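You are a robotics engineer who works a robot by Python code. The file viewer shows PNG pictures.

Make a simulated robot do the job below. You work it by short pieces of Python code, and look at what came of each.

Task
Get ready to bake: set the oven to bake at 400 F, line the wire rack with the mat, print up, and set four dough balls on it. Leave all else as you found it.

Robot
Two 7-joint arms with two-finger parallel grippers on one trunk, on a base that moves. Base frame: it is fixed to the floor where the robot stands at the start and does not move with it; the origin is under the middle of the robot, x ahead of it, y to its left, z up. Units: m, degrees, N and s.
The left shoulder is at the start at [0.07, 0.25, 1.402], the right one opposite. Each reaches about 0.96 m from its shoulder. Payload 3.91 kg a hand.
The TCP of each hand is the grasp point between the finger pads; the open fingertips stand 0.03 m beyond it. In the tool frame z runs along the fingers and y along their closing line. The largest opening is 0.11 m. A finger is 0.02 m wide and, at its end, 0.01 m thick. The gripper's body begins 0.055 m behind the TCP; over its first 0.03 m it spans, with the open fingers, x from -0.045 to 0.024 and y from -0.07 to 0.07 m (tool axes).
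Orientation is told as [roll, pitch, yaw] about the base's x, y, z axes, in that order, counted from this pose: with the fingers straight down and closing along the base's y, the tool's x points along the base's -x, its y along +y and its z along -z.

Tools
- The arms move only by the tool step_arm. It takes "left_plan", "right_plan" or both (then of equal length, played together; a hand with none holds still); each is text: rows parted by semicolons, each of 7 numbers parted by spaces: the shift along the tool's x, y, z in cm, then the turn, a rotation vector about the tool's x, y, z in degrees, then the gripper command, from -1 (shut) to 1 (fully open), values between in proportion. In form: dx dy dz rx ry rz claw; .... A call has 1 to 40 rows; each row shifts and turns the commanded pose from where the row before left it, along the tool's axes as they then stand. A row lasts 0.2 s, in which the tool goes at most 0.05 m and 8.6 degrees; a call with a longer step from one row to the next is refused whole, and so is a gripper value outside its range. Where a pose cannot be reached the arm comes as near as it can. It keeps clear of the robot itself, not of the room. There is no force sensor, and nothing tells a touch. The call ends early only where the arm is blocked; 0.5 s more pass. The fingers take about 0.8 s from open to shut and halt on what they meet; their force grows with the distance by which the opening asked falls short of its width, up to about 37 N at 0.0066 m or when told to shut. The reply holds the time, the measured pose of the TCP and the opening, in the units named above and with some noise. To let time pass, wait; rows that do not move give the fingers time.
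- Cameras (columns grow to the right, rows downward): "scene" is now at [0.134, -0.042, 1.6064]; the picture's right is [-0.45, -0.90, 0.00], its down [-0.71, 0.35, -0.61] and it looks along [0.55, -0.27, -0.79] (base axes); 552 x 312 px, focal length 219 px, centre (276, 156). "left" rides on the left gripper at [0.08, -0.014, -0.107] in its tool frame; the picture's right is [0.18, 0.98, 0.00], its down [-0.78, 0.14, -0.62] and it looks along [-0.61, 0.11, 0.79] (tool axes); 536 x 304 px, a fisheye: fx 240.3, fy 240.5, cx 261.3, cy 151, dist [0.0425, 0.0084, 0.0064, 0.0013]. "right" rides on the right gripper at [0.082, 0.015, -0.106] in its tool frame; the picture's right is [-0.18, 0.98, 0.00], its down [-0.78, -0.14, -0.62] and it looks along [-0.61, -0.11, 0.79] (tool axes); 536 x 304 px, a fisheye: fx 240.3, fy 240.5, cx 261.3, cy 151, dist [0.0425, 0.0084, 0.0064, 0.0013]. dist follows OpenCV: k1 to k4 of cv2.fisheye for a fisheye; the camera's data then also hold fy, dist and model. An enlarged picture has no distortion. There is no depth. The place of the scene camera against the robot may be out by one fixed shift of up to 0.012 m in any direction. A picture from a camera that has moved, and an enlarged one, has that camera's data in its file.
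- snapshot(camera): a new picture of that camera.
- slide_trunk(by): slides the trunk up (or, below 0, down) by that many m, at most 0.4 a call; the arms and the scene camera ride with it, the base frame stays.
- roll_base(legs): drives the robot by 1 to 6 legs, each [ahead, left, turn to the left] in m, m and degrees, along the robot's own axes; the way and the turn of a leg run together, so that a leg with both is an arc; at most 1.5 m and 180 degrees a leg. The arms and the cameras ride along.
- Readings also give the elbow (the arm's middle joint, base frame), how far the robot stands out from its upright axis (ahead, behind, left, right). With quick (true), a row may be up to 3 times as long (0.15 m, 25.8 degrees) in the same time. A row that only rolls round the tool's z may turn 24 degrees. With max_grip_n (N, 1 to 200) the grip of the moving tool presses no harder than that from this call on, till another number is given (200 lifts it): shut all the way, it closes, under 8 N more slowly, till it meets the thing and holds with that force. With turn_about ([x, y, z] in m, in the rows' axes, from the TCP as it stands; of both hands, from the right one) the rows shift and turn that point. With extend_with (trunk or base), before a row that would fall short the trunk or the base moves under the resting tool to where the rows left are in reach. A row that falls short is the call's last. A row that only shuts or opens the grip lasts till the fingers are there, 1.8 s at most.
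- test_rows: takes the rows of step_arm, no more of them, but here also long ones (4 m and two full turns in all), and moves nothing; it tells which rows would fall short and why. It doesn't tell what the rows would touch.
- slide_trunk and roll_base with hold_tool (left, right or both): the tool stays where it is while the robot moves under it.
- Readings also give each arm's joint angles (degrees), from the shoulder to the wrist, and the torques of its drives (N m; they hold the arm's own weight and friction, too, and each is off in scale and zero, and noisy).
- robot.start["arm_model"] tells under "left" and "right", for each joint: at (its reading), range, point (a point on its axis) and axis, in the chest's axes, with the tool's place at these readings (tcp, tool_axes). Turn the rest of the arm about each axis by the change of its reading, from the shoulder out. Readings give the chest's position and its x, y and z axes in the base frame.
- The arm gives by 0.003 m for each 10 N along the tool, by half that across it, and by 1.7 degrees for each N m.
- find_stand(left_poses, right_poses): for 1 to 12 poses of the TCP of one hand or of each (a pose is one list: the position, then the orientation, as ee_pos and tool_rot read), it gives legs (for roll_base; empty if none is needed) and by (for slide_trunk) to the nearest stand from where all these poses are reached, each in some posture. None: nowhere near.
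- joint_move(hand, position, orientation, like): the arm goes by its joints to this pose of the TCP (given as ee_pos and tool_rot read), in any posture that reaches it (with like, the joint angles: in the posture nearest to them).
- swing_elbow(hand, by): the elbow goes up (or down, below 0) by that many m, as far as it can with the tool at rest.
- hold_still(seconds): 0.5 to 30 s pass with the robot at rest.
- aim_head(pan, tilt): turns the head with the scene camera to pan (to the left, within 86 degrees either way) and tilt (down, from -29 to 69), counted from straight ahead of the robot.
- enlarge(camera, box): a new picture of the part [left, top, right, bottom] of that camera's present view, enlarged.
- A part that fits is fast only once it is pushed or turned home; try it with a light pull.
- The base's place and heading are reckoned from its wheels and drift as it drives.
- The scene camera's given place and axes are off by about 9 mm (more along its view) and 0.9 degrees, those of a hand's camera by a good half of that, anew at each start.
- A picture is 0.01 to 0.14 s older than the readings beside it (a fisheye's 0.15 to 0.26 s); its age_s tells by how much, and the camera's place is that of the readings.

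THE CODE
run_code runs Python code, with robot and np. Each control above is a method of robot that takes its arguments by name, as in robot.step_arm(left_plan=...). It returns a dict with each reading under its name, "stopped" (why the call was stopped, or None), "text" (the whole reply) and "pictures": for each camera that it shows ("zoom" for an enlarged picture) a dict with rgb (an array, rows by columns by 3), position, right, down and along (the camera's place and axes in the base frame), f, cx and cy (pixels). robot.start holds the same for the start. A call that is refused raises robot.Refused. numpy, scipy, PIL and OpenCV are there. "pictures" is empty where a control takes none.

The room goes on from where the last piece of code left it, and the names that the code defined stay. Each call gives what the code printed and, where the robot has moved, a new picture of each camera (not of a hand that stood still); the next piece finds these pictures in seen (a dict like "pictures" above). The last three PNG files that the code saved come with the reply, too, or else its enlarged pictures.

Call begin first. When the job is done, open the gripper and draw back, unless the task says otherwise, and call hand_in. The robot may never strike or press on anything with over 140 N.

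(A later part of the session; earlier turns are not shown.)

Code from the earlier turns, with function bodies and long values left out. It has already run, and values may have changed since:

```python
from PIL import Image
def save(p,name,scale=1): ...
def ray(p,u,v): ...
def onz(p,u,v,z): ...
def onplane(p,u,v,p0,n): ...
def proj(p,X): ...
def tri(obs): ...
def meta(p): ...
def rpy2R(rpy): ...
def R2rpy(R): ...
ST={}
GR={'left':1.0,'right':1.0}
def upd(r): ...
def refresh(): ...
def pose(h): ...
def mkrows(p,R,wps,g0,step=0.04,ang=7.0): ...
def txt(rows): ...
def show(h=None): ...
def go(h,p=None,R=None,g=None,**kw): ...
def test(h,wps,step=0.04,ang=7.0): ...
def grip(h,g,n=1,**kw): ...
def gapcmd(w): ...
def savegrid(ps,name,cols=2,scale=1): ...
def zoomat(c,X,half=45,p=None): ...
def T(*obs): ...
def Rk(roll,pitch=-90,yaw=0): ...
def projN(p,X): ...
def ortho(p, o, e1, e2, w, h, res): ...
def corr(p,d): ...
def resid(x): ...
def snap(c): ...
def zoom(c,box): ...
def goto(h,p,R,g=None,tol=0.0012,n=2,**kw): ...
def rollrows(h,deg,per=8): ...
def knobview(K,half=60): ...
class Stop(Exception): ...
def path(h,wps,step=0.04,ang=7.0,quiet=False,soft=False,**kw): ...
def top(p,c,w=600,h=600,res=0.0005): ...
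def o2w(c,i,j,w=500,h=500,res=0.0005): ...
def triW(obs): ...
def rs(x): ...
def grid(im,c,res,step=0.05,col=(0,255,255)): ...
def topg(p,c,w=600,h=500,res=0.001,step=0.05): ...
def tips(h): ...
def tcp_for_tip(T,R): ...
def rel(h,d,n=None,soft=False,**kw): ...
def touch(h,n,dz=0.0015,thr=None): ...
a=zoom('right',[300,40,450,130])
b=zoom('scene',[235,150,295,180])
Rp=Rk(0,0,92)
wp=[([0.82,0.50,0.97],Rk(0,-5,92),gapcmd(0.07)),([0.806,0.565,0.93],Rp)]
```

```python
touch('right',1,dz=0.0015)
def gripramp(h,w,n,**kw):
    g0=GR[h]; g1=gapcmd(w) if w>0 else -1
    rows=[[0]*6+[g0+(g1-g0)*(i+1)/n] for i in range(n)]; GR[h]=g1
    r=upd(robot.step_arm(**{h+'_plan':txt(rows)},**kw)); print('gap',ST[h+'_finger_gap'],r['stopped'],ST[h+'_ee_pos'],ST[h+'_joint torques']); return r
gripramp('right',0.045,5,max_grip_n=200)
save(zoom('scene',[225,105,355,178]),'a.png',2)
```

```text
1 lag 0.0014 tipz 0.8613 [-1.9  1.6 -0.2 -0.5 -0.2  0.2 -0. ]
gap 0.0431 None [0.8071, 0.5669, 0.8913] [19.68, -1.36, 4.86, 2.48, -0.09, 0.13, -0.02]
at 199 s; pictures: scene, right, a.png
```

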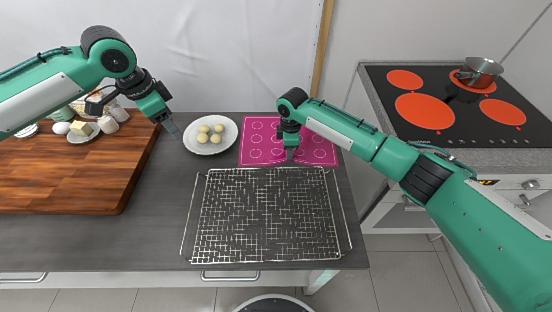

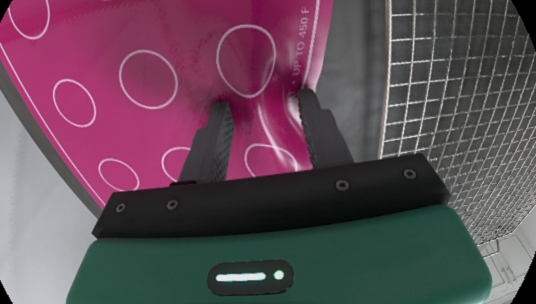

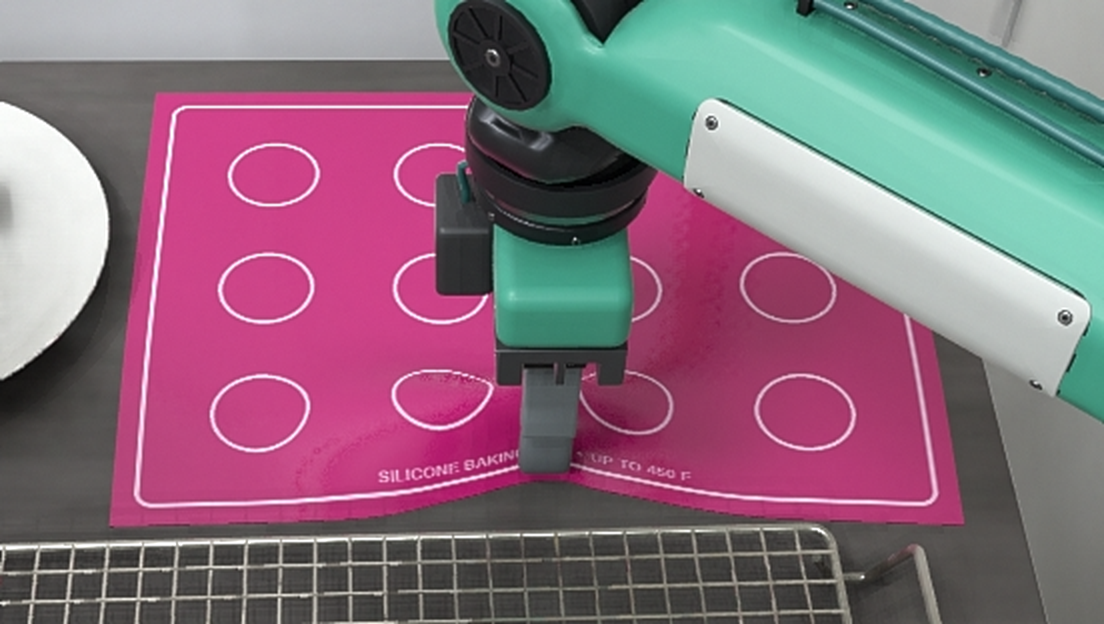

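```python
rel('right',[0,0,0.008],n=2)
a=zoom('scene',[225,105,355,178])
rel('right',[0,0,0.06],n=3)
go('right',[0.80,0.43,0.98],Rp,g=gapcmd(0.065)); refresh()
b=zoom('scene',[225,105,355,178])
savegrid([a,b],'a.png',cols=1,scale=1.8)
```

```text
right [0.7976 0.4281 0.9817] [0.1, -0.2, 92.3] gap 0.0649 q [60.8, 30.7, -63.3, 87.2, 64.4, -98.4, -43.3] elb [0.5402, 0.1626, 1.1256]
at 203 s; pictures: scene, right, a.png
```

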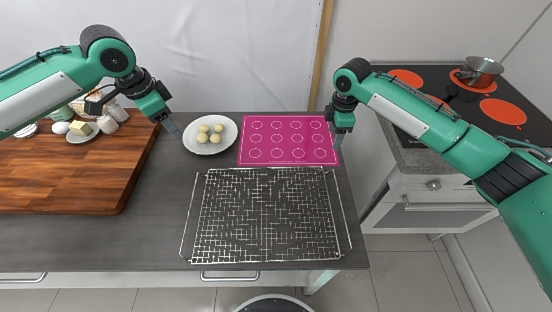

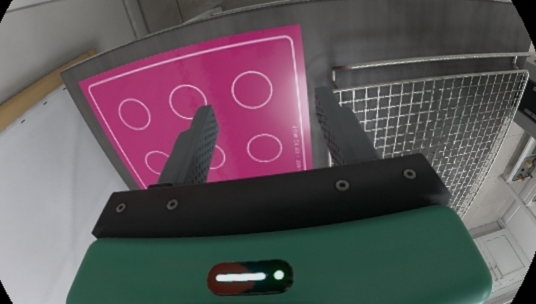

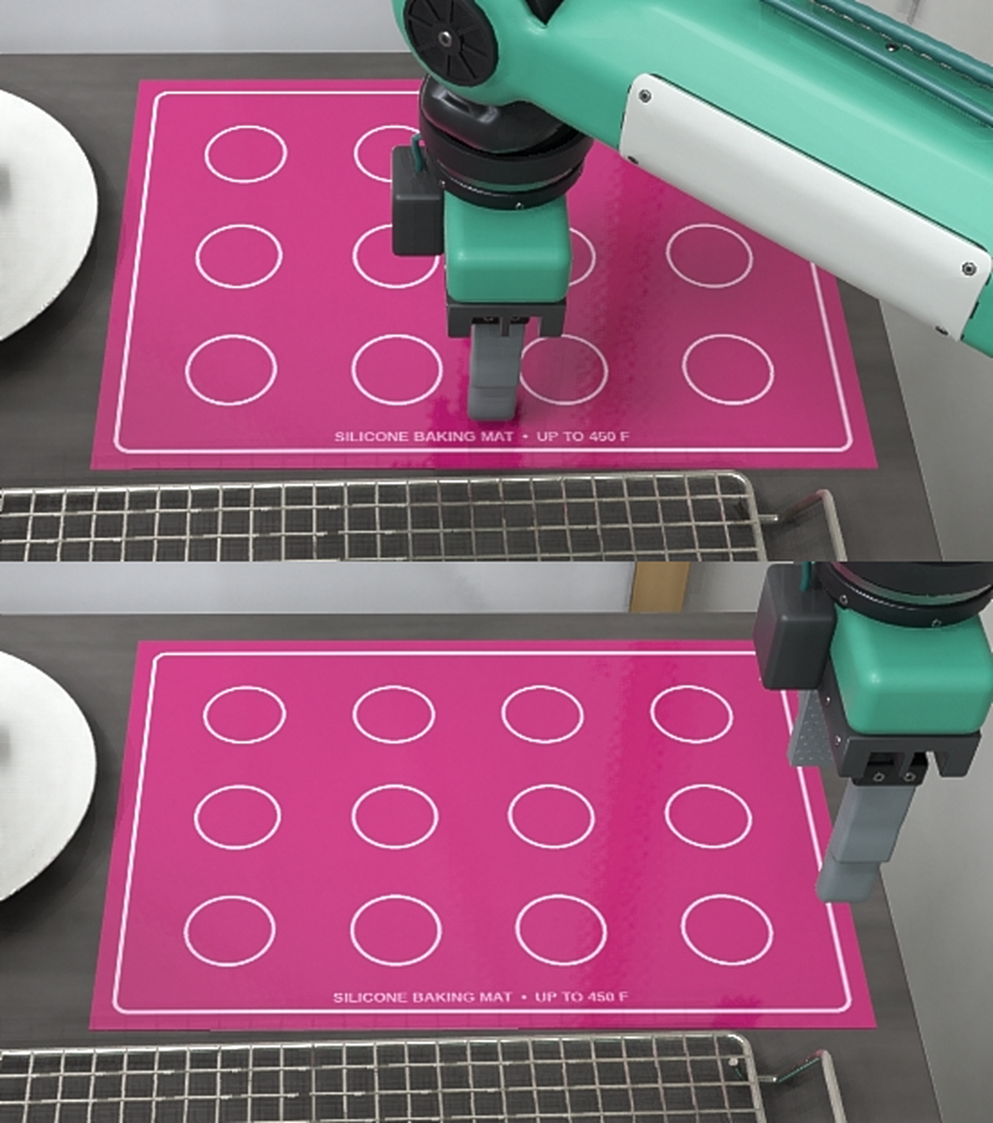

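```python
ZM=0.862; ZR=0.882
r=upd(robot.slide_trunk(by=0.07)); 
RL=Rk(0,0,-88)
go('right',[0.60,0.44,1.06],Rk(0,0,92)); go('left',[0.58,0.83,1.06],RL,g=gapcmd(0.065)); refresh()
a=snap('left'); b=snap('right'); cR=np.array([0.585,0.635,ZR])
savegrid([topg(a,cR,700,500,0.0008),topg(b,cR,700,500,0.0008)],'a.png',cols=2)
zs=zoomat('scene',[0.85,0.58,ZM],70); Image.fromarray(topg(zs,[0.87,0.62,ZM],1000,700,0.0005)).save('b.png')
```

```text
right [0.6001 0.4387 1.062 ] [-0.3, 0.0, 91.7] gap 0.0649 q [52.9, 42.5, -66.1, 124.3, 65.6, -102.0, -18.0] elb [0.4776, 0.0942, 1.1831]
left [0.5789 0.8286 1.0607] [0.3, -0.1, -87.7] gap 0.0656 q [58.2, 55.6, -73.2, 128.9, 69.8, -92.8, -18.0] elb [0.4291, 1.1683, 1.2392]
at 208 s; pictures: scene, right, left, a.png, b.png
```

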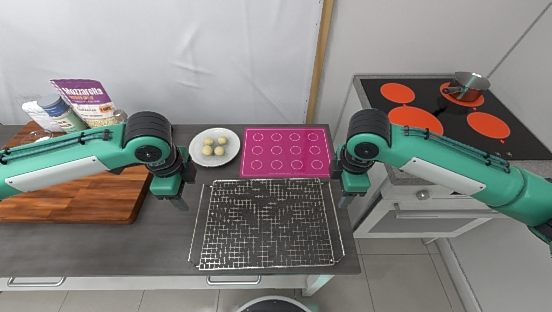

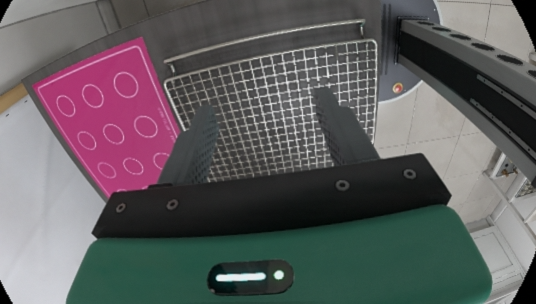

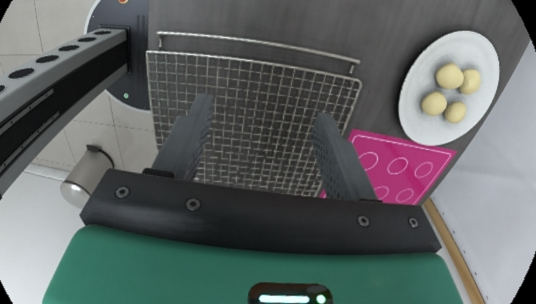

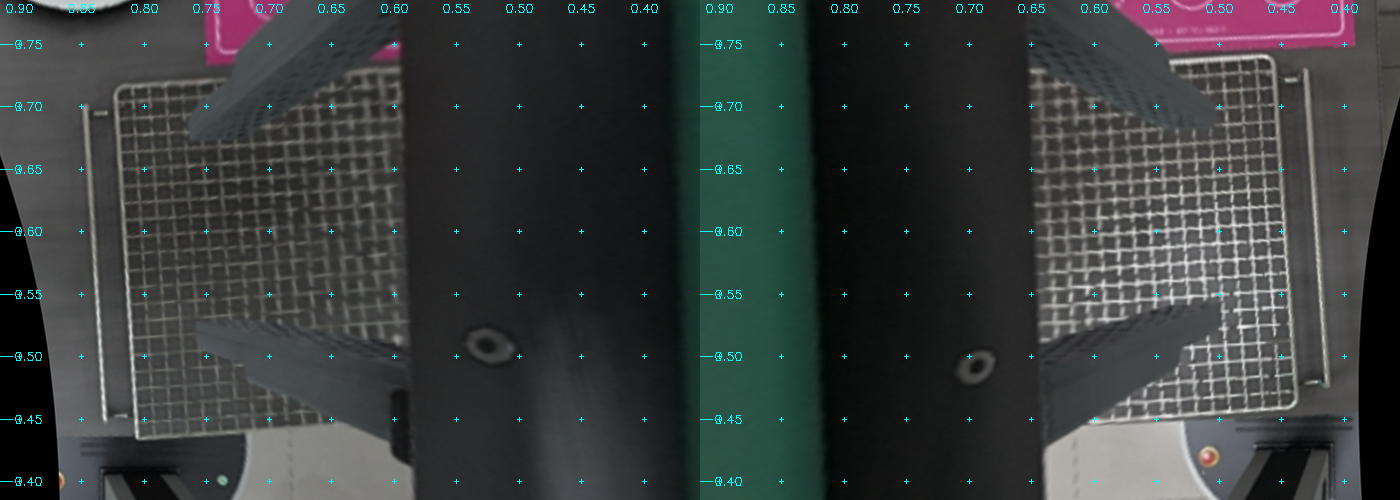

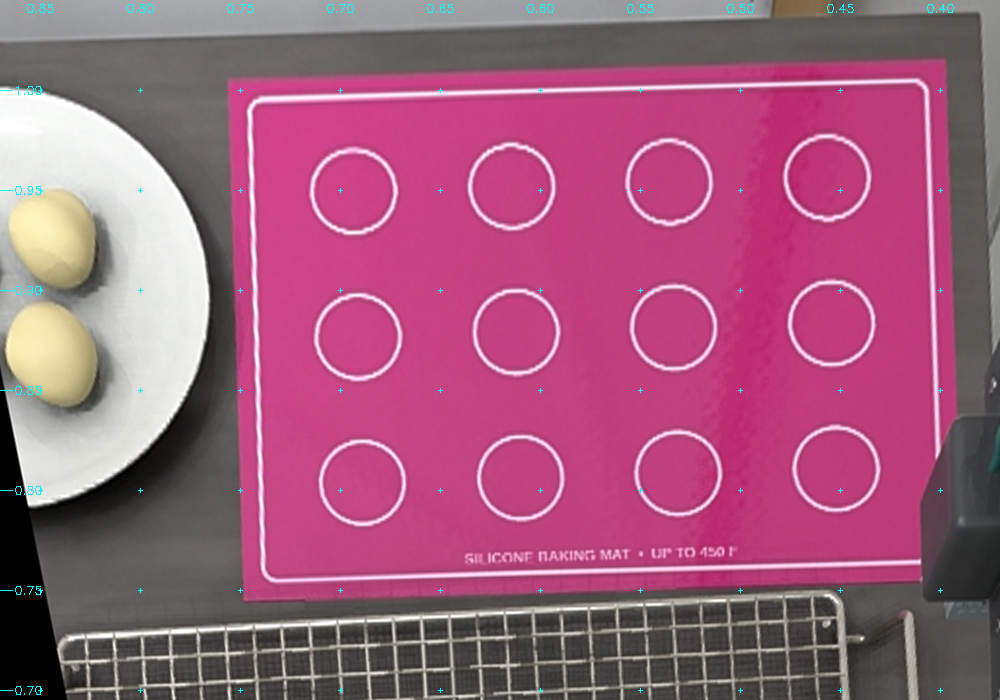

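```python
def mk2(wps,step=0.03,ang=7.0):
    # wps: list of (pL,RL,gL,pR,RR,gR[,n])
    cur={h:pose(h) for h in('left','right')}; g=dict(GR); rows={'left':[],'right':[]}
    for wp in wps:
        tg={'left':wp[0:3],'right':wp[3:6]}; n=wp[6] if len(wp)>6 else 1
        for h in tg: n=max(n,len(mkrows(*cur[h],[tuple(tg[h])],g[h],step,ang)[0]))
        for h in tg:
            p,R,gg=tg[h]; rr,g1=mkrows(*cur[h],[(p,R,gg,n)],g[h],step,ang)
            for i,r_ in enumerate(rr): r_[6]=g[h]+(g1-g[h])*(i+1)/n
            rows[h]+=rr; g[h]=g1
            cur[h]=(cur[h][0] if p is None else np.array(p,float),cur[h][1] if R is None else R)
    return rows
def path2(wps,step=0.03,ang=7.0,quiet=False,**kw):
    rows=mk2(wps,step,ang)
    for i in range(0,len(rows['left']),40):
        r=upd(robot.step_arm(left_plan=txt(rows['left'][i:i+40]),right_plan=txt(rows['right'][i:i+40]),**kw))
        for h in rows: GR[h]=rows[h][i:i+40][-1][6]
        if r['stopped']: print('STOPPED',r['stopped']); show(); raise Stop(r['stopped'])
    if not quiet: show()
    return r
def test2(wps):
    rows=mk2(wps,0.06,15); r=robot.test_rows(left_plan=txt(rows['left']),right_plan=txt(rows['right'])); print(r['text']); return r
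HW=0.135
def both(x,y,ztip,yaw,g=None,n=1,hw=None):
    hw=hw or HW
    e=np.array([-np.sin(np.radians(yaw)),np.cos(np.radians(yaw)),0]); c=np.array([x,y,ztip+0.03])
    return (c+hw*e,Rk(0,0,yaw-90),g,c-hw*e,Rk(0,0,yaw+90),g,n)
gx,gy=0.7495+0.045,0.5665+0.0014
g6=gapcmd(0.06)
test2([both(gx,gy,0.95,1.8,g6),both(gx,gy,0.862,1.8),both(gx+0.03,gy,0.862,1.8),both(0.80,gy,1.02,1.8),both(0.64,0.632,1.04,3.7),both(0.53,0.627,0.89,3.7),both(0.48,0.627,0.89,3.7)])
path2([both(gx,gy,0.97,1.8,g6),both(gx,gy,0.90,1.8)])
save(snap('scene'),'a.png',2)
```

```text
every row is in reach
left [0.7902 0.6994 0.9272] [-0.1, 0.1, -88.4] gap 0.0601 q [60.3, 21.9, -79.4, 76.3, 63.3, -82.5, -35.1] elb [0.5513, 0.9823, 1.1777]
right [0.799  0.4348 0.9276] [0.0, 0.1, 91.8] gap 0.0599 q [55.0, 27.8, -69.9, 78.2, 59.4, -85.5, -45.5] elb [0.5285, 0.1809, 1.1607]
at 211 s; pictures: scene, right, left, a.png
```

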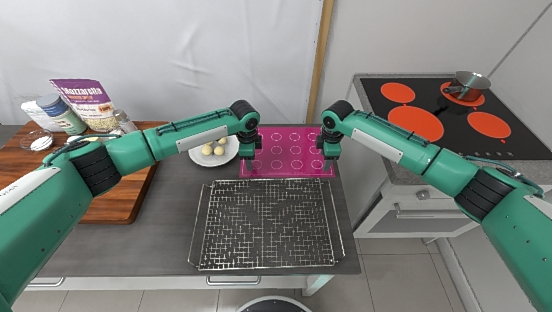

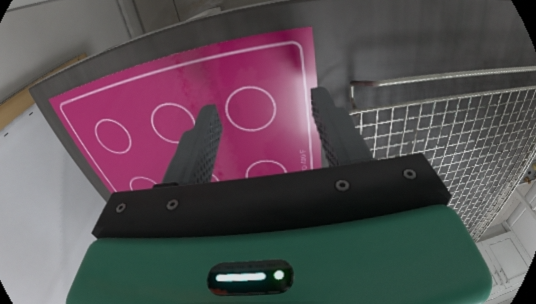

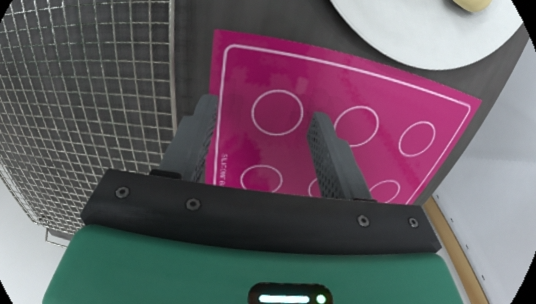

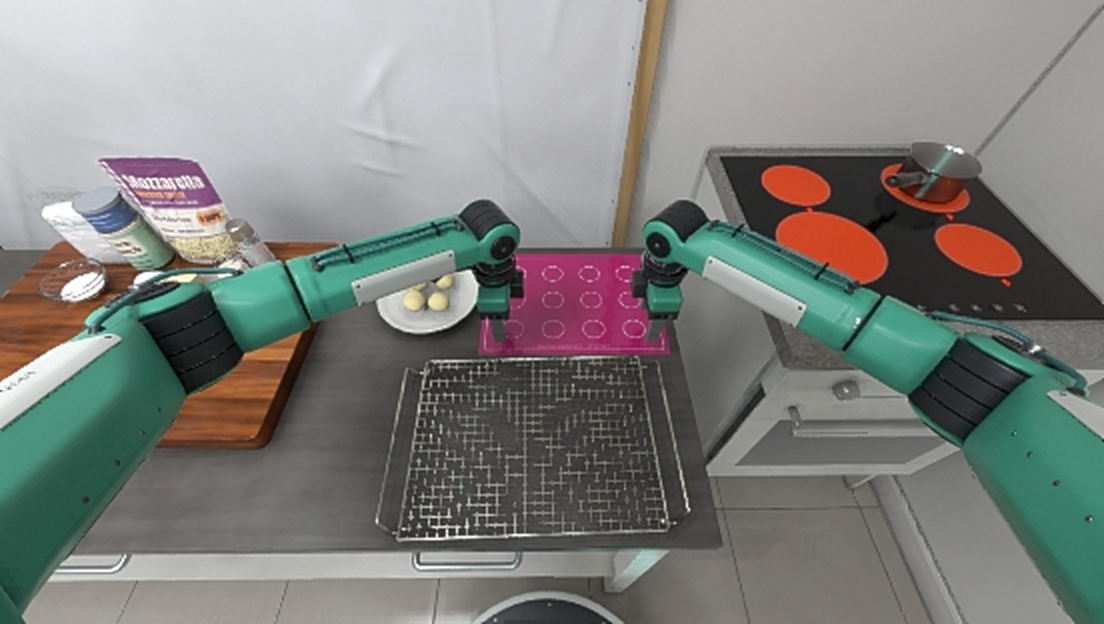

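```python
path2([both(gx,gy,0.869,1.8)],step=0.01)
path2([both(gx,gy,0.868,1.8)])
print('left'); touch('left',12,dz=0.0012,thr=0.002)
print('right'); touch('right',12,dz=0.0012,thr=0.002)
show()
savegrid([zoom('left',[130,20,400,180]),zoom('right',[130,20,400,180])],'a.png',cols=2,scale=1.2)
```

```text
left [0.7915 0.7042 0.8986] [-0.1, 0.1, -88.4] gap 0.0601 q [58.5, 21.1, -79.9, 73.1, 62.2, -79.9, -36.9] elb [0.5473, 0.9776, 1.1663]
right [0.7995 0.4331 0.899 ] [0.0, 0.1, 91.8] gap 0.0599 q [53.2, 26.9, -70.5, 75.2, 58.2, -82.7, -46.8] elb [0.5221, 0.1879, 1.1497]
left [0.7911 0.7042 0.8979] [-0.1, -0.4, -87.9] gap 0.0601 q [58.2, 21.2, -79.6, 73.2, 62.3, -79.6, -36.5] elb [0.5485, 0.9795, 1.1644]
right [0.7982 0.4348 0.8975] [-0.1, 0.1, 91.8] gap 0.0599 q [53.2, 26.8, -70.5, 75.1, 58.1, -82.6, -46.8] elb [0.5226, 0.1914, 1.148]
left
1 lag 0.0002 tipz 0.8668 [-0.  -0.3 -0.1  0.7 -0.2  0.1 -0. ]
2 lag -0.0001 tipz 0.8652 [-0.3 -1.1 -0.5  0.  -0.2  0.  -0. ]
3 lag -0.0001 tipz 0.8640 [-0.1 -1.1 -0.4 -0.1 -0.2  0.  -0.1]
4 lag 0.0000 tipz 0.8629 [-0.  -1.6 -0.2  0.  -0.2 -0.  -0.1]
5 lag -0.0004 tipz 0.8614 [-0.9 -0.6 -0.2  0.3 -0.1  0.  -0.1]
6 lag 0.0006 tipz 0.8612 [-1.8 -1.  -0.9 -0.1 -0.2  0.2 -0. ]
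7 lag 0.0017 tipz 0.8611 [-3.7 -1.5 -1.1 -0.8 -0.3  0.4 -0.1]
8 lag 0.0029 tipz 0.8611 [-5.1 -1.3 -1.7 -1.5 -0.2  0.5 -0.1]
right
1 lag 0.0001 tipz 0.8671 [ 0.1  0.   0.1 -0.1 -0.1  0.1 -0. ]
2 lag 0.0005 tipz 0.8663 [-0.  -0.5 -0.  -0.3 -0.1  0.1 -0. ]
3 lag 0.0001 tipz 0.8647 [ 0.  -0.5  0.1 -0.2 -0.1  0.1 -0. ]
4 lag 0.0012 tipz 0.8646 [ 0.5 -0.9 -0.  -0.2  0.   0.1 -0. ]
5 lag 0.0007 tipz 0.8629 [ 0.1 -0.7 -0.2 -0.3 -0.1  0.1 -0. ]
6 lag 0.0001 tipz 0.8611 [ 0.4 -0.9 -0.1 -0.2  0.   0.  -0. ]
7 lag 0.0013 tipz 0.8611 [-1.4 -0.5 -0.6 -0.3 -0.  -0.2  0. ]
8 lag 0.0024 tipz 0.8610 [-2.8 -0.7 -1.2 -0.9 -0.   0.  -0. ]
left [0.7925 0.7055 0.8912] [0.0, -0.3, -87.9] gap 0.0599 q [57.7, 20.8, -79.8, 72.2, 61.8, -78.8, -36.9] elb [0.5455, 0.975, 1.1636]
right [0.7989 0.4321 0.8911] [-0.1, 0.1, 91.8] gap 0.0599 q [53.2, 26.6, -71.5, 74.0, 58.4, -81.3, -47.1] elb [0.5233, 0.1856, 1.1493]
at 220 s; pictures: scene, right, left, a.png
```

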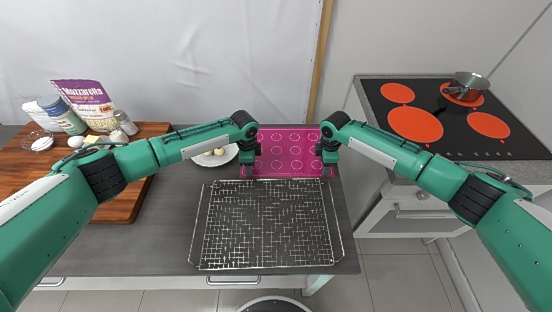

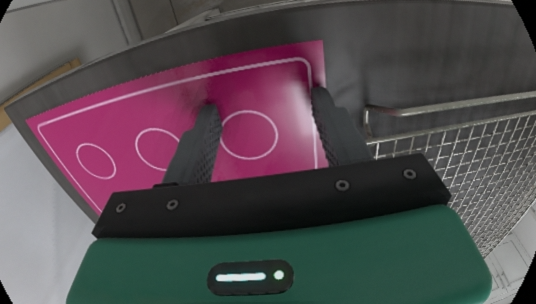

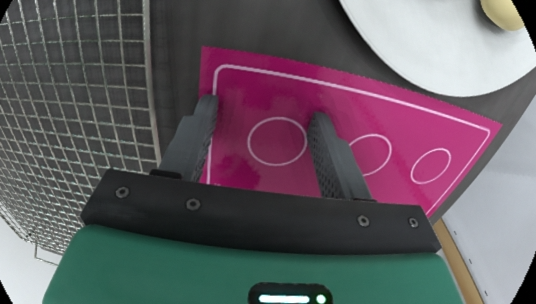

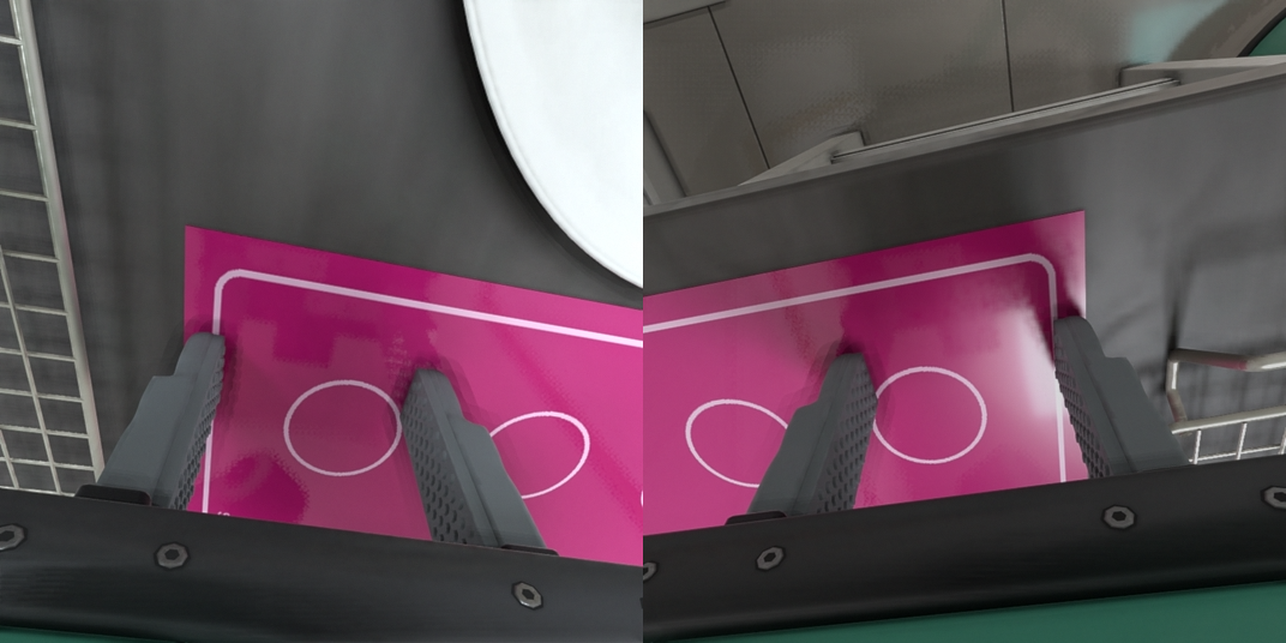

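```python
def rel2(dL,dR=None,n=None,w=None,**kw):
    dR=dL if dR is None else dR
    d={'left':np.array(dL,float),'right':np.array(dR,float)}
    n=n or max(1,int(np.ceil(max(np.linalg.norm(v) for v in d.values())/0.015)))
    pl={}
    for h in d:
        P,R=pose(h); g0=GR[h]; g1=g0 if w is None else (gapcmd(w) if w>0 else -1)
        pl[h+'_plan']=txt([list(R.T@d[h]/n*100)+[0,0,0,g0+(g1-g0)*(i+1)/n] for i in range(n)]); GR[h]=g1
    r=upd(robot.step_arm(**pl,**kw))
    for h in d: print(h,ST[h+'_ee_pos'],ST[h+'_finger_gap'],ST[h+'_joint torques'])
    if r['stopped']: print('STOPPED',r['stopped']); raise Stop(r['stopped'])
    return r
rel2([0.015,0.0005,0],n=6,w=0.03)
a=zoom('scene',[225,120,355,193])
rel2([0.009,0.0003,0],n=5,w=0.012)
b=zoom('scene',[225,120,355,193])
savegrid([a,b],'a.png',cols=1,scale=1.8)
savegrid([zoom('left',[130,20,400,180]),zoom('right',[130,20,400,180])],'b.png',cols=2,scale=1.2)
```

```text
left [0.8051, 0.7052, 0.8919] 0.0293 [33.18, 1.78, 4.51, 3.77, -0.57, 0.07, 0.01]
right [0.8132, 0.4337, 0.8909] 0.0286 [20.14, 2.12, 5.4, 2.68, -0.24, 0.14, 0.02]
left [0.8153, 0.7048, 0.8911] 0.0112 [33.12, 1.91, 4.18, 3.48, -0.72, 0.01, -0.06]
right [0.8215, 0.434, 0.891] 0.0118 [20.66, 2.54, 5.69, 2.11, -0.26, 0.12, -0.04]
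at 223 s; pictures: scene, right, left, a.png, b.png
```

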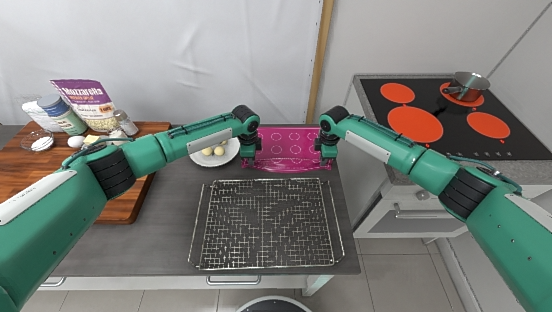

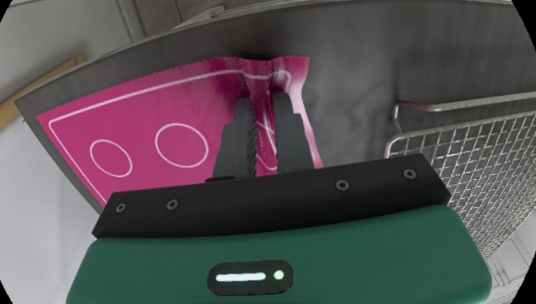

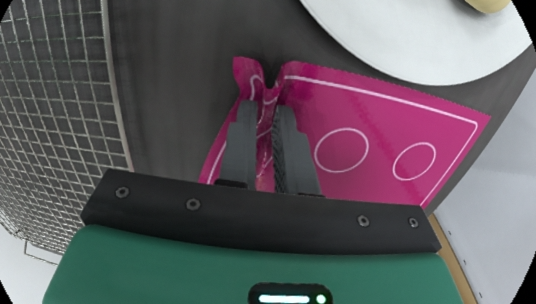

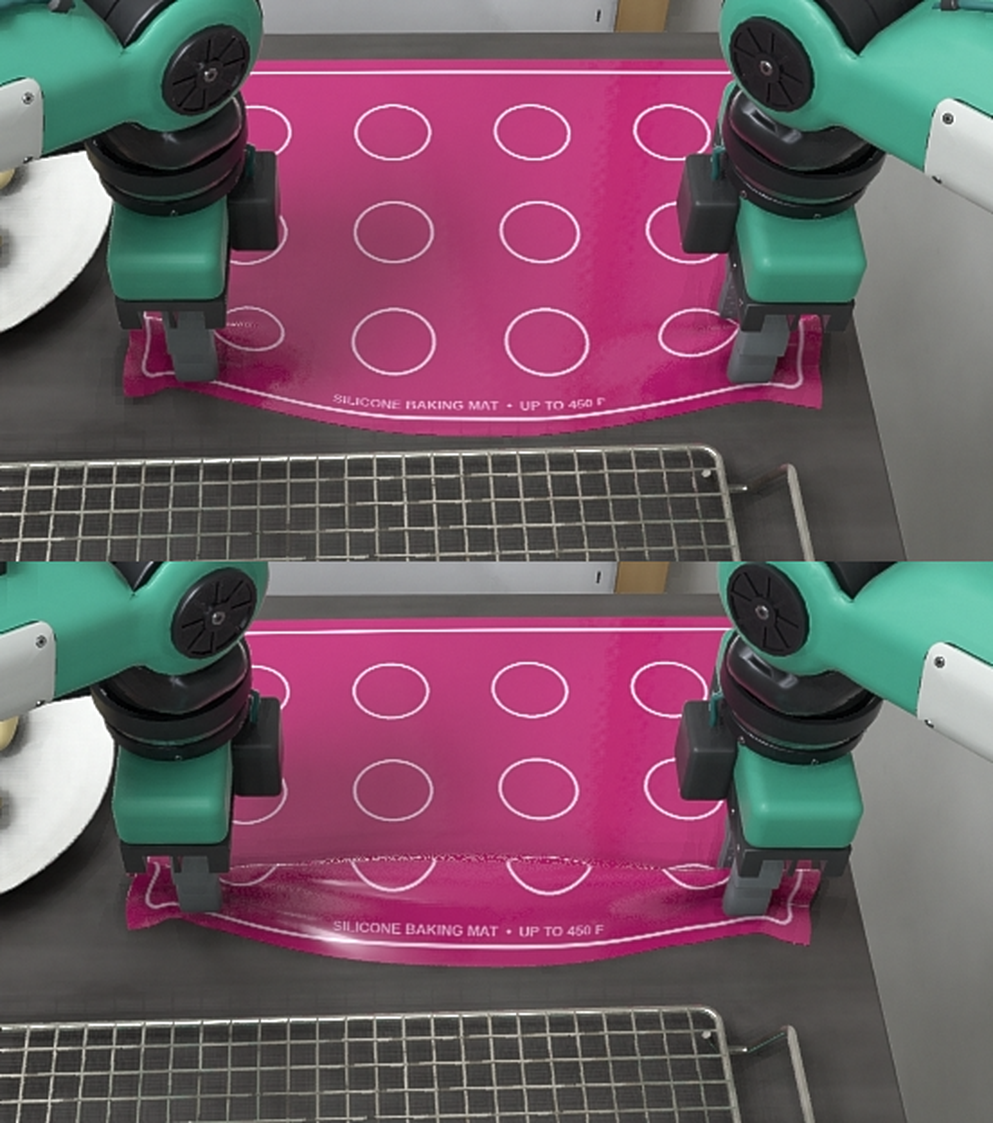

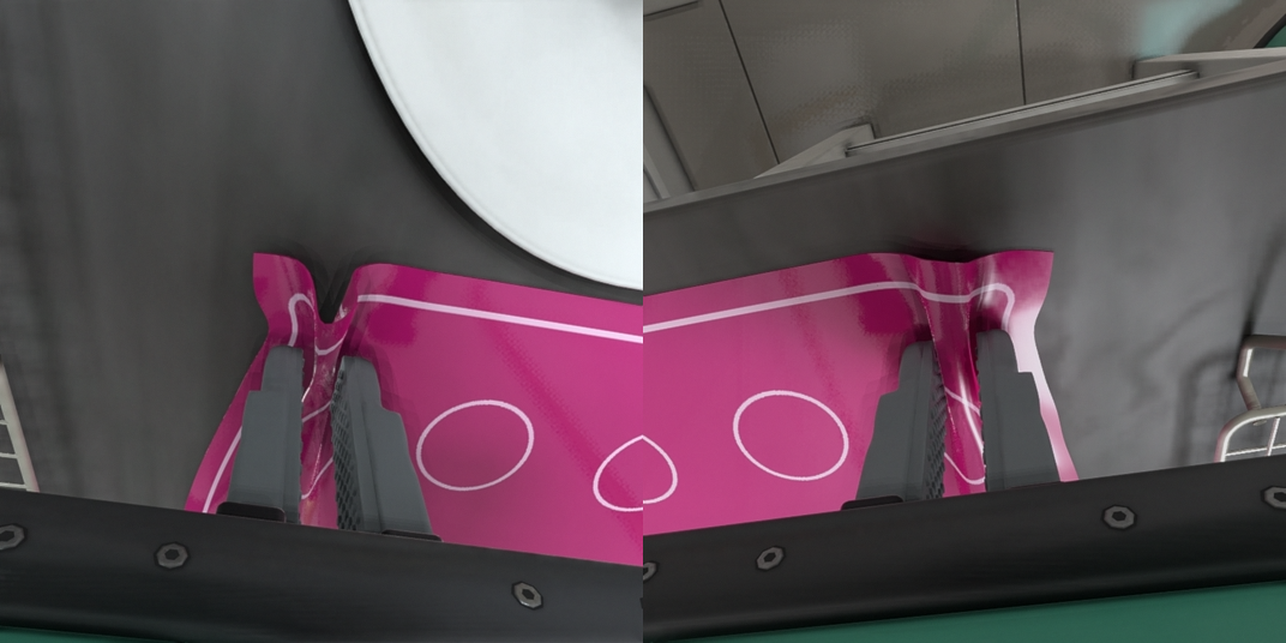

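```python
rel2([0.003,0,0],n=3,w=0)
rel2([0,0,0],n=3)
rel2([0,0,0.03],n=5)
save(zoom('scene',[225,110,355,193]),'a.png',2)
savegrid([zoom('left',[130,20,400,180]),zoom('right',[130,20,400,180])],'b.png',cols=2,scale=1.2)
```

```text
left [0.8174, 0.7033, 0.8913] 0.0029 [31.23, 3.01, 3.63, 2.2, -0.84, -0.12, -0.03]
right [0.825, 0.4344, 0.8923] 0.009 [21.09, 3.98, 5.78, 2.16, -0.45, -0.16, -0.03]
left [0.8174, 0.7033, 0.8913] 0.0029 [31.53, 3.18, 3.68, 2.33, -0.83, -0.1, -0.06]
right [0.825, 0.4344, 0.8923] 0.009 [21.17, 3.9, 5.63, 2.34, -0.46, -0.15, -0.04]
left [0.8182, 0.7057, 0.9166] 0.0029 [38.67, 0.7, 5.83, 4.3, -0.24, -0.42, -0.04]
right [0.8258, 0.4347, 0.9183] 0.009 [22.44, 2.23, 6.53, 2.75, -0.08, -0.12, -0.08]
at 236 s; pictures: scene, right, left, a.png, b.png
```

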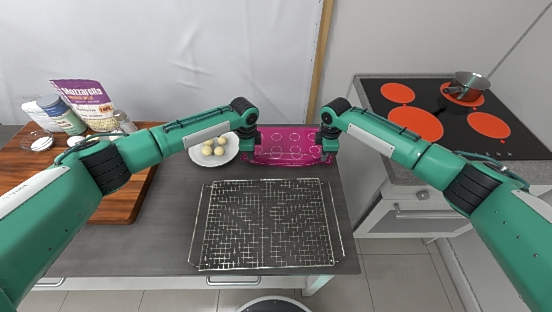

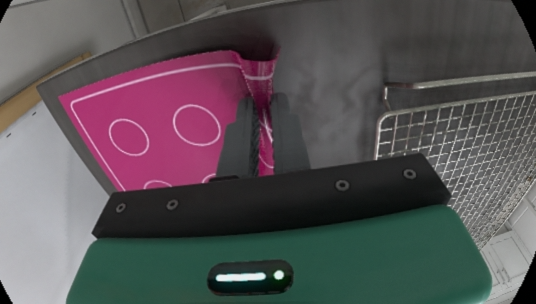

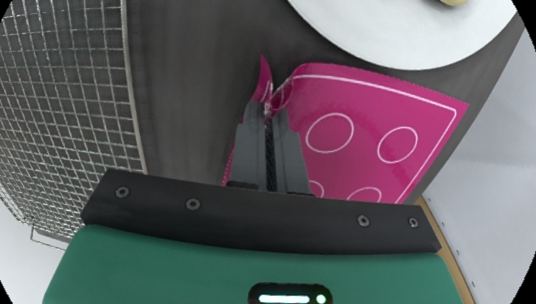

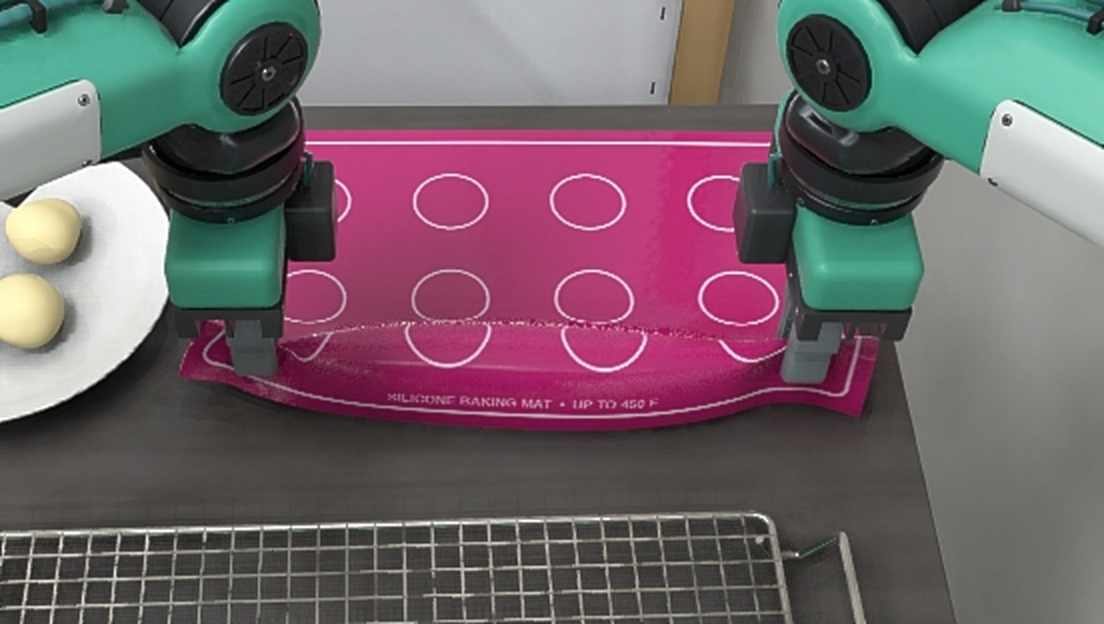

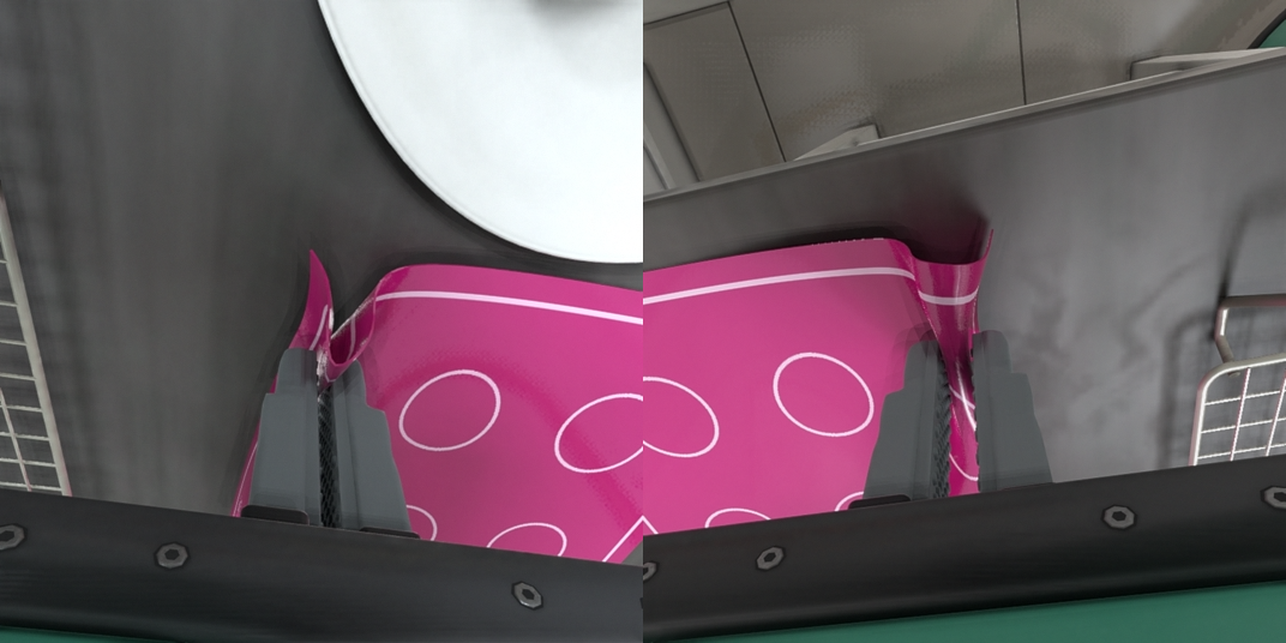

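```python
rel2([-0.03,0,0.07],n=8)
rel2([-0.05,0,0.06],n=8)
save(snap('scene'),'a.png',2)
```

```text
left [0.7871, 0.7047, 0.9877] 0.0029 [37.15, 2.25, 6.55, 4.17, -0.28, -0.76, -0.08]
right [0.7951, 0.4341, 0.987] 0.009 [21.8, 3.12, 7.32, 2.47, -0.19, -0.23, -0.07]
left [0.7366, 0.7035, 1.0477] 0.0029 [33.97, 3.2, 7.3, 4.01, -0.22, -0.68, -0.03]
right [0.7438, 0.4332, 1.0496] 0.009 [20.28, 3.22, 7.68, 2.36, -0.12, -0.17, -0.07]
at 240 s; pictures: scene, right, left, a.png
```

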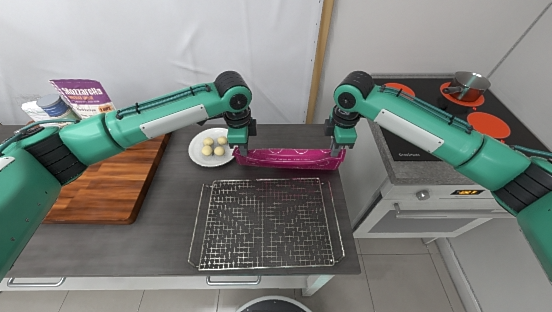

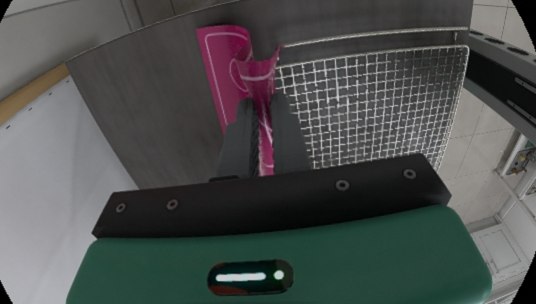

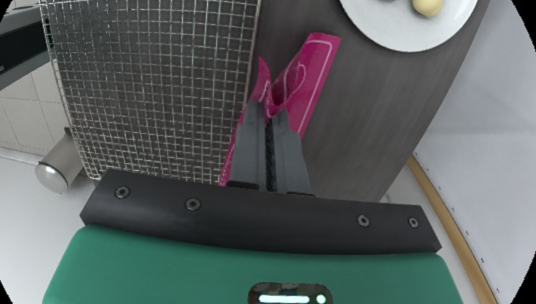

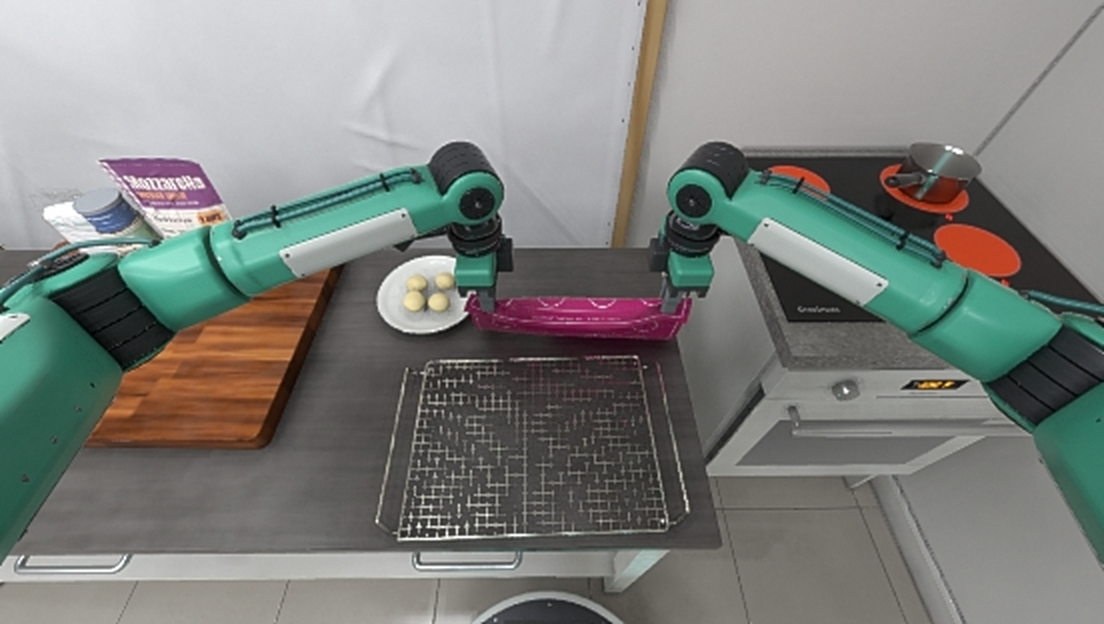

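```python
rel2([-0.01,0,0.07],n=8)
pl,pr=pose('left')[0],pose('right')[0]; HW=np.linalg.norm((pl-pr)[:2])/2; print(HW,(pl+pr)/2,np.degrees(np.arctan2(pr[0]-pl[0],pl[1]-pr[1])))
HW=0.1355
path2([both(0.70,0.6385,1.09,3.7,None,12)])
upd(robot.hold_still(seconds=1.0))
a=snap('left');b=snap('right')
savegrid([zoom('left',[150,0,420,200]),zoom('right',[130,0,400,200])],'b.png',cols=2,scale=1.2)
save(zoom('scene',[190,120,370,230]),'a.png',2)
```

```text
left [0.7263, 0.7037, 1.1179] 0.0029 [34.74, 1.48, 6.59, 3.05, -0.27, -0.61, -0.03]
right [0.7332, 0.4338, 1.1181] 0.009 [19.79, 2.38, 8.04, 1.73, -0.11, -0.17, -0.1]
0.13499409246333707 [0.7297 0.5687 1.118 ] 1.4644489984908007
left [0.6911 0.7753 1.1216] [0.3, 0.2, -86.4] gap 0.0029 q [68.2, 40.7, -70.4, 110.5, 75.6, -100.2, -21.1] elb [0.5183, 1.098, 1.2527]
right [0.7098 0.5043 1.1206] [-0.3, -0.3, 93.5] gap 0.009 q [69.9, 30.2, -72.2, 104.3, 74.4, -100.5, -23.5] elb [0.562, 0.1624, 1.2483]
at 247 s; pictures: scene, right, left, b.png, a.png
```

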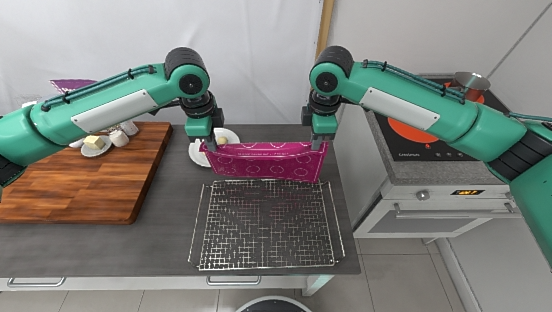

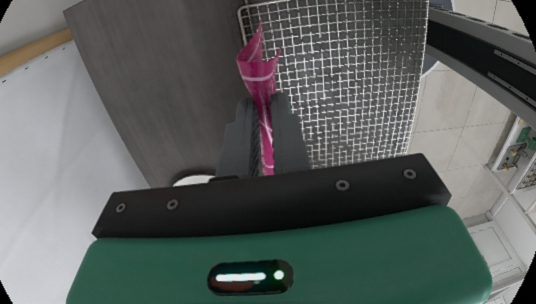

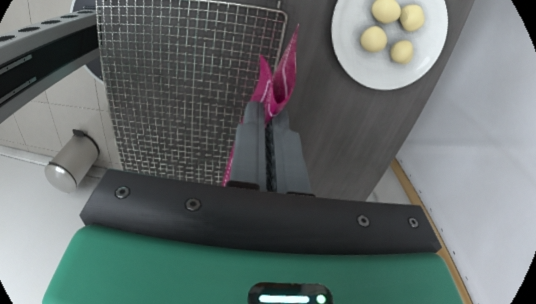

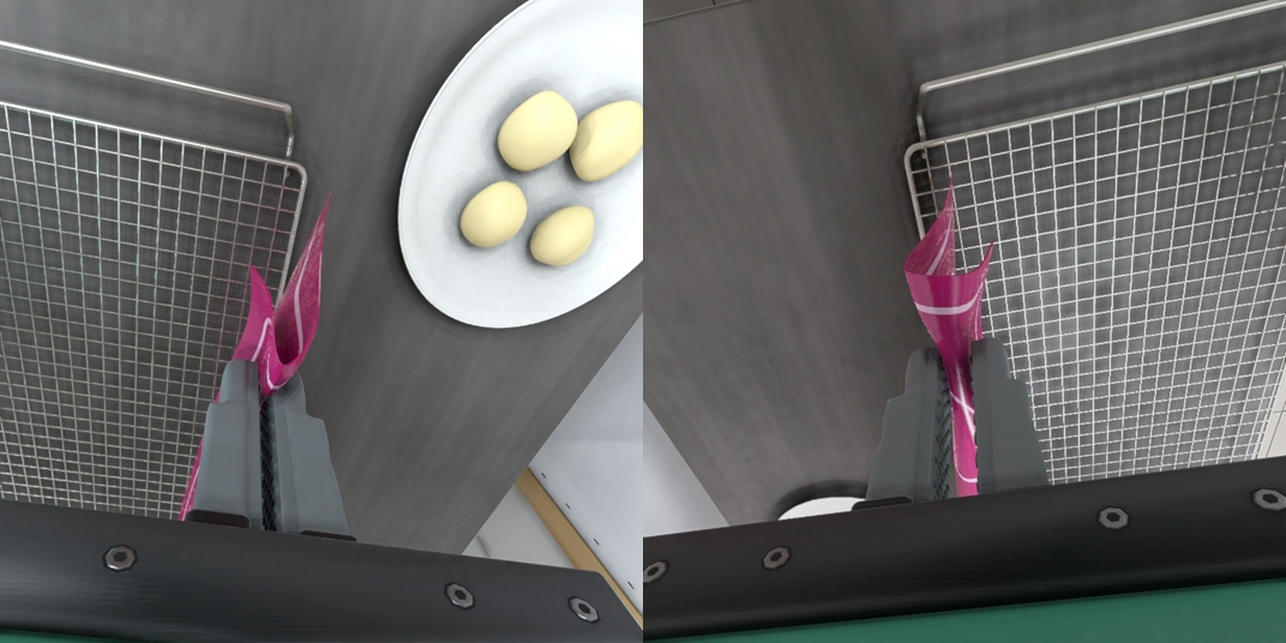

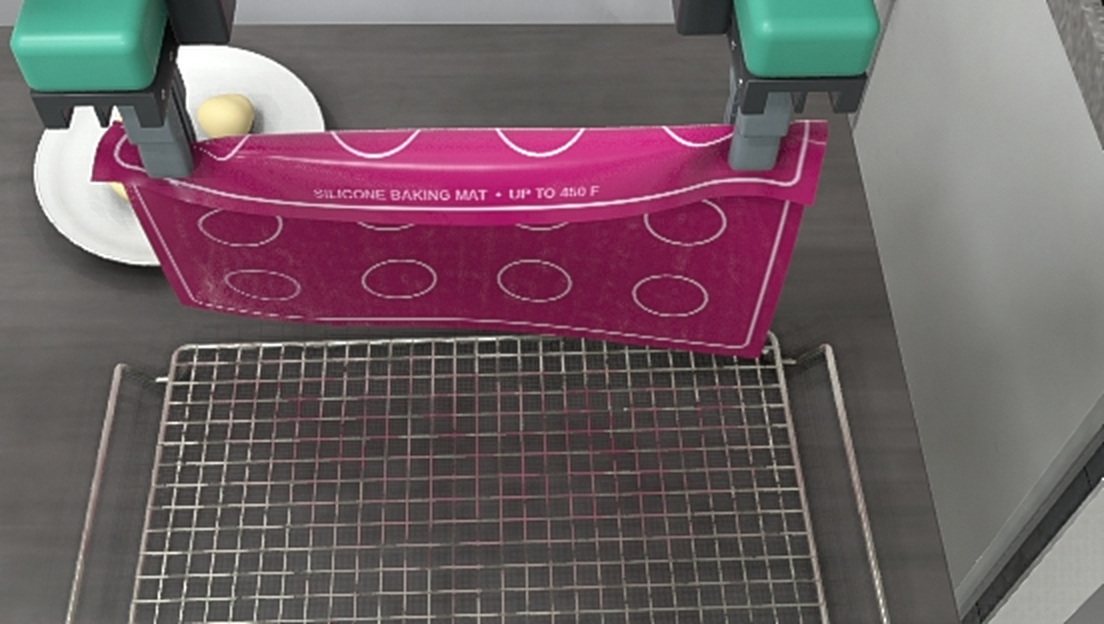

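```python
def cl(x): return 0.631+(x-0.588)*np.tan(np.radians(3.7))
def lay(x,h,n=8): return both(x,cl(x),ZR+h,3.7,None,n)
path2([lay(0.755,0.208,6)]); upd(robot.hold_still(seconds=1.0))
path2([lay(0.755,0.175,5)])
a=[zoom('left',[150,0,420,200]),zoom('right',[130,0,400,200])]
path2([lay(0.71,0.165,6),lay(0.675,0.135,6)])
savegrid(a+[zoom('left',[150,0,420,200]),zoom('right',[130,0,400,200])],'b.png',cols=2,scale=1.1)
save(zoom('scene',[180,130,370,280]),'a.png',2)
```

```text
left [0.7458 0.7765 1.1184] [-0.4, 0.1, -86.3] gap 0.0029 q [69.7, 37.2, -70.3, 99.9, 75.2, -99.4, -28.2] elb [0.5295, 1.0792, 1.2551]
right [0.7631 0.506  1.1199] [0.0, 0.1, 93.5] gap 0.009 q [71.7, 26.7, -72.3, 93.5, 73.8, -99.8, -30.4] elb [0.5734, 0.191, 1.252]
left [0.7477 0.7772 1.085 ] [-0.1, -0.1, -86.4] gap 0.0029 q [67.2, 37.1, -71.5, 98.8, 72.6, -96.6, -29.2] elb [0.5267, 1.0787, 1.2407]
right [0.7634 0.5067 1.0876] [0.2, 0.1, 94.1] gap 0.009 q [69.3, 26.6, -73.5, 92.4, 71.6, -97.2, -31.8] elb [0.5688, 0.1925, 1.2368]
left [0.668  0.7735 1.0494] [-0.1, -0.1, -86.3] gap 0.0029 q [61.8, 41.9, -74.2, 112.2, 69.3, -94.1, -20.1] elb [0.4979, 1.1012, 1.2223]
right [0.6848 0.5007 1.0457] [0.2, -0.3, 93.7] gap 0.009 q [63.6, 31.8, -76.3, 106.2, 68.3, -94.9, -22.7] elb [0.5417, 0.1575, 1.2105]
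at 254 s; pictures: scene, right, left, b.png, a.png
```

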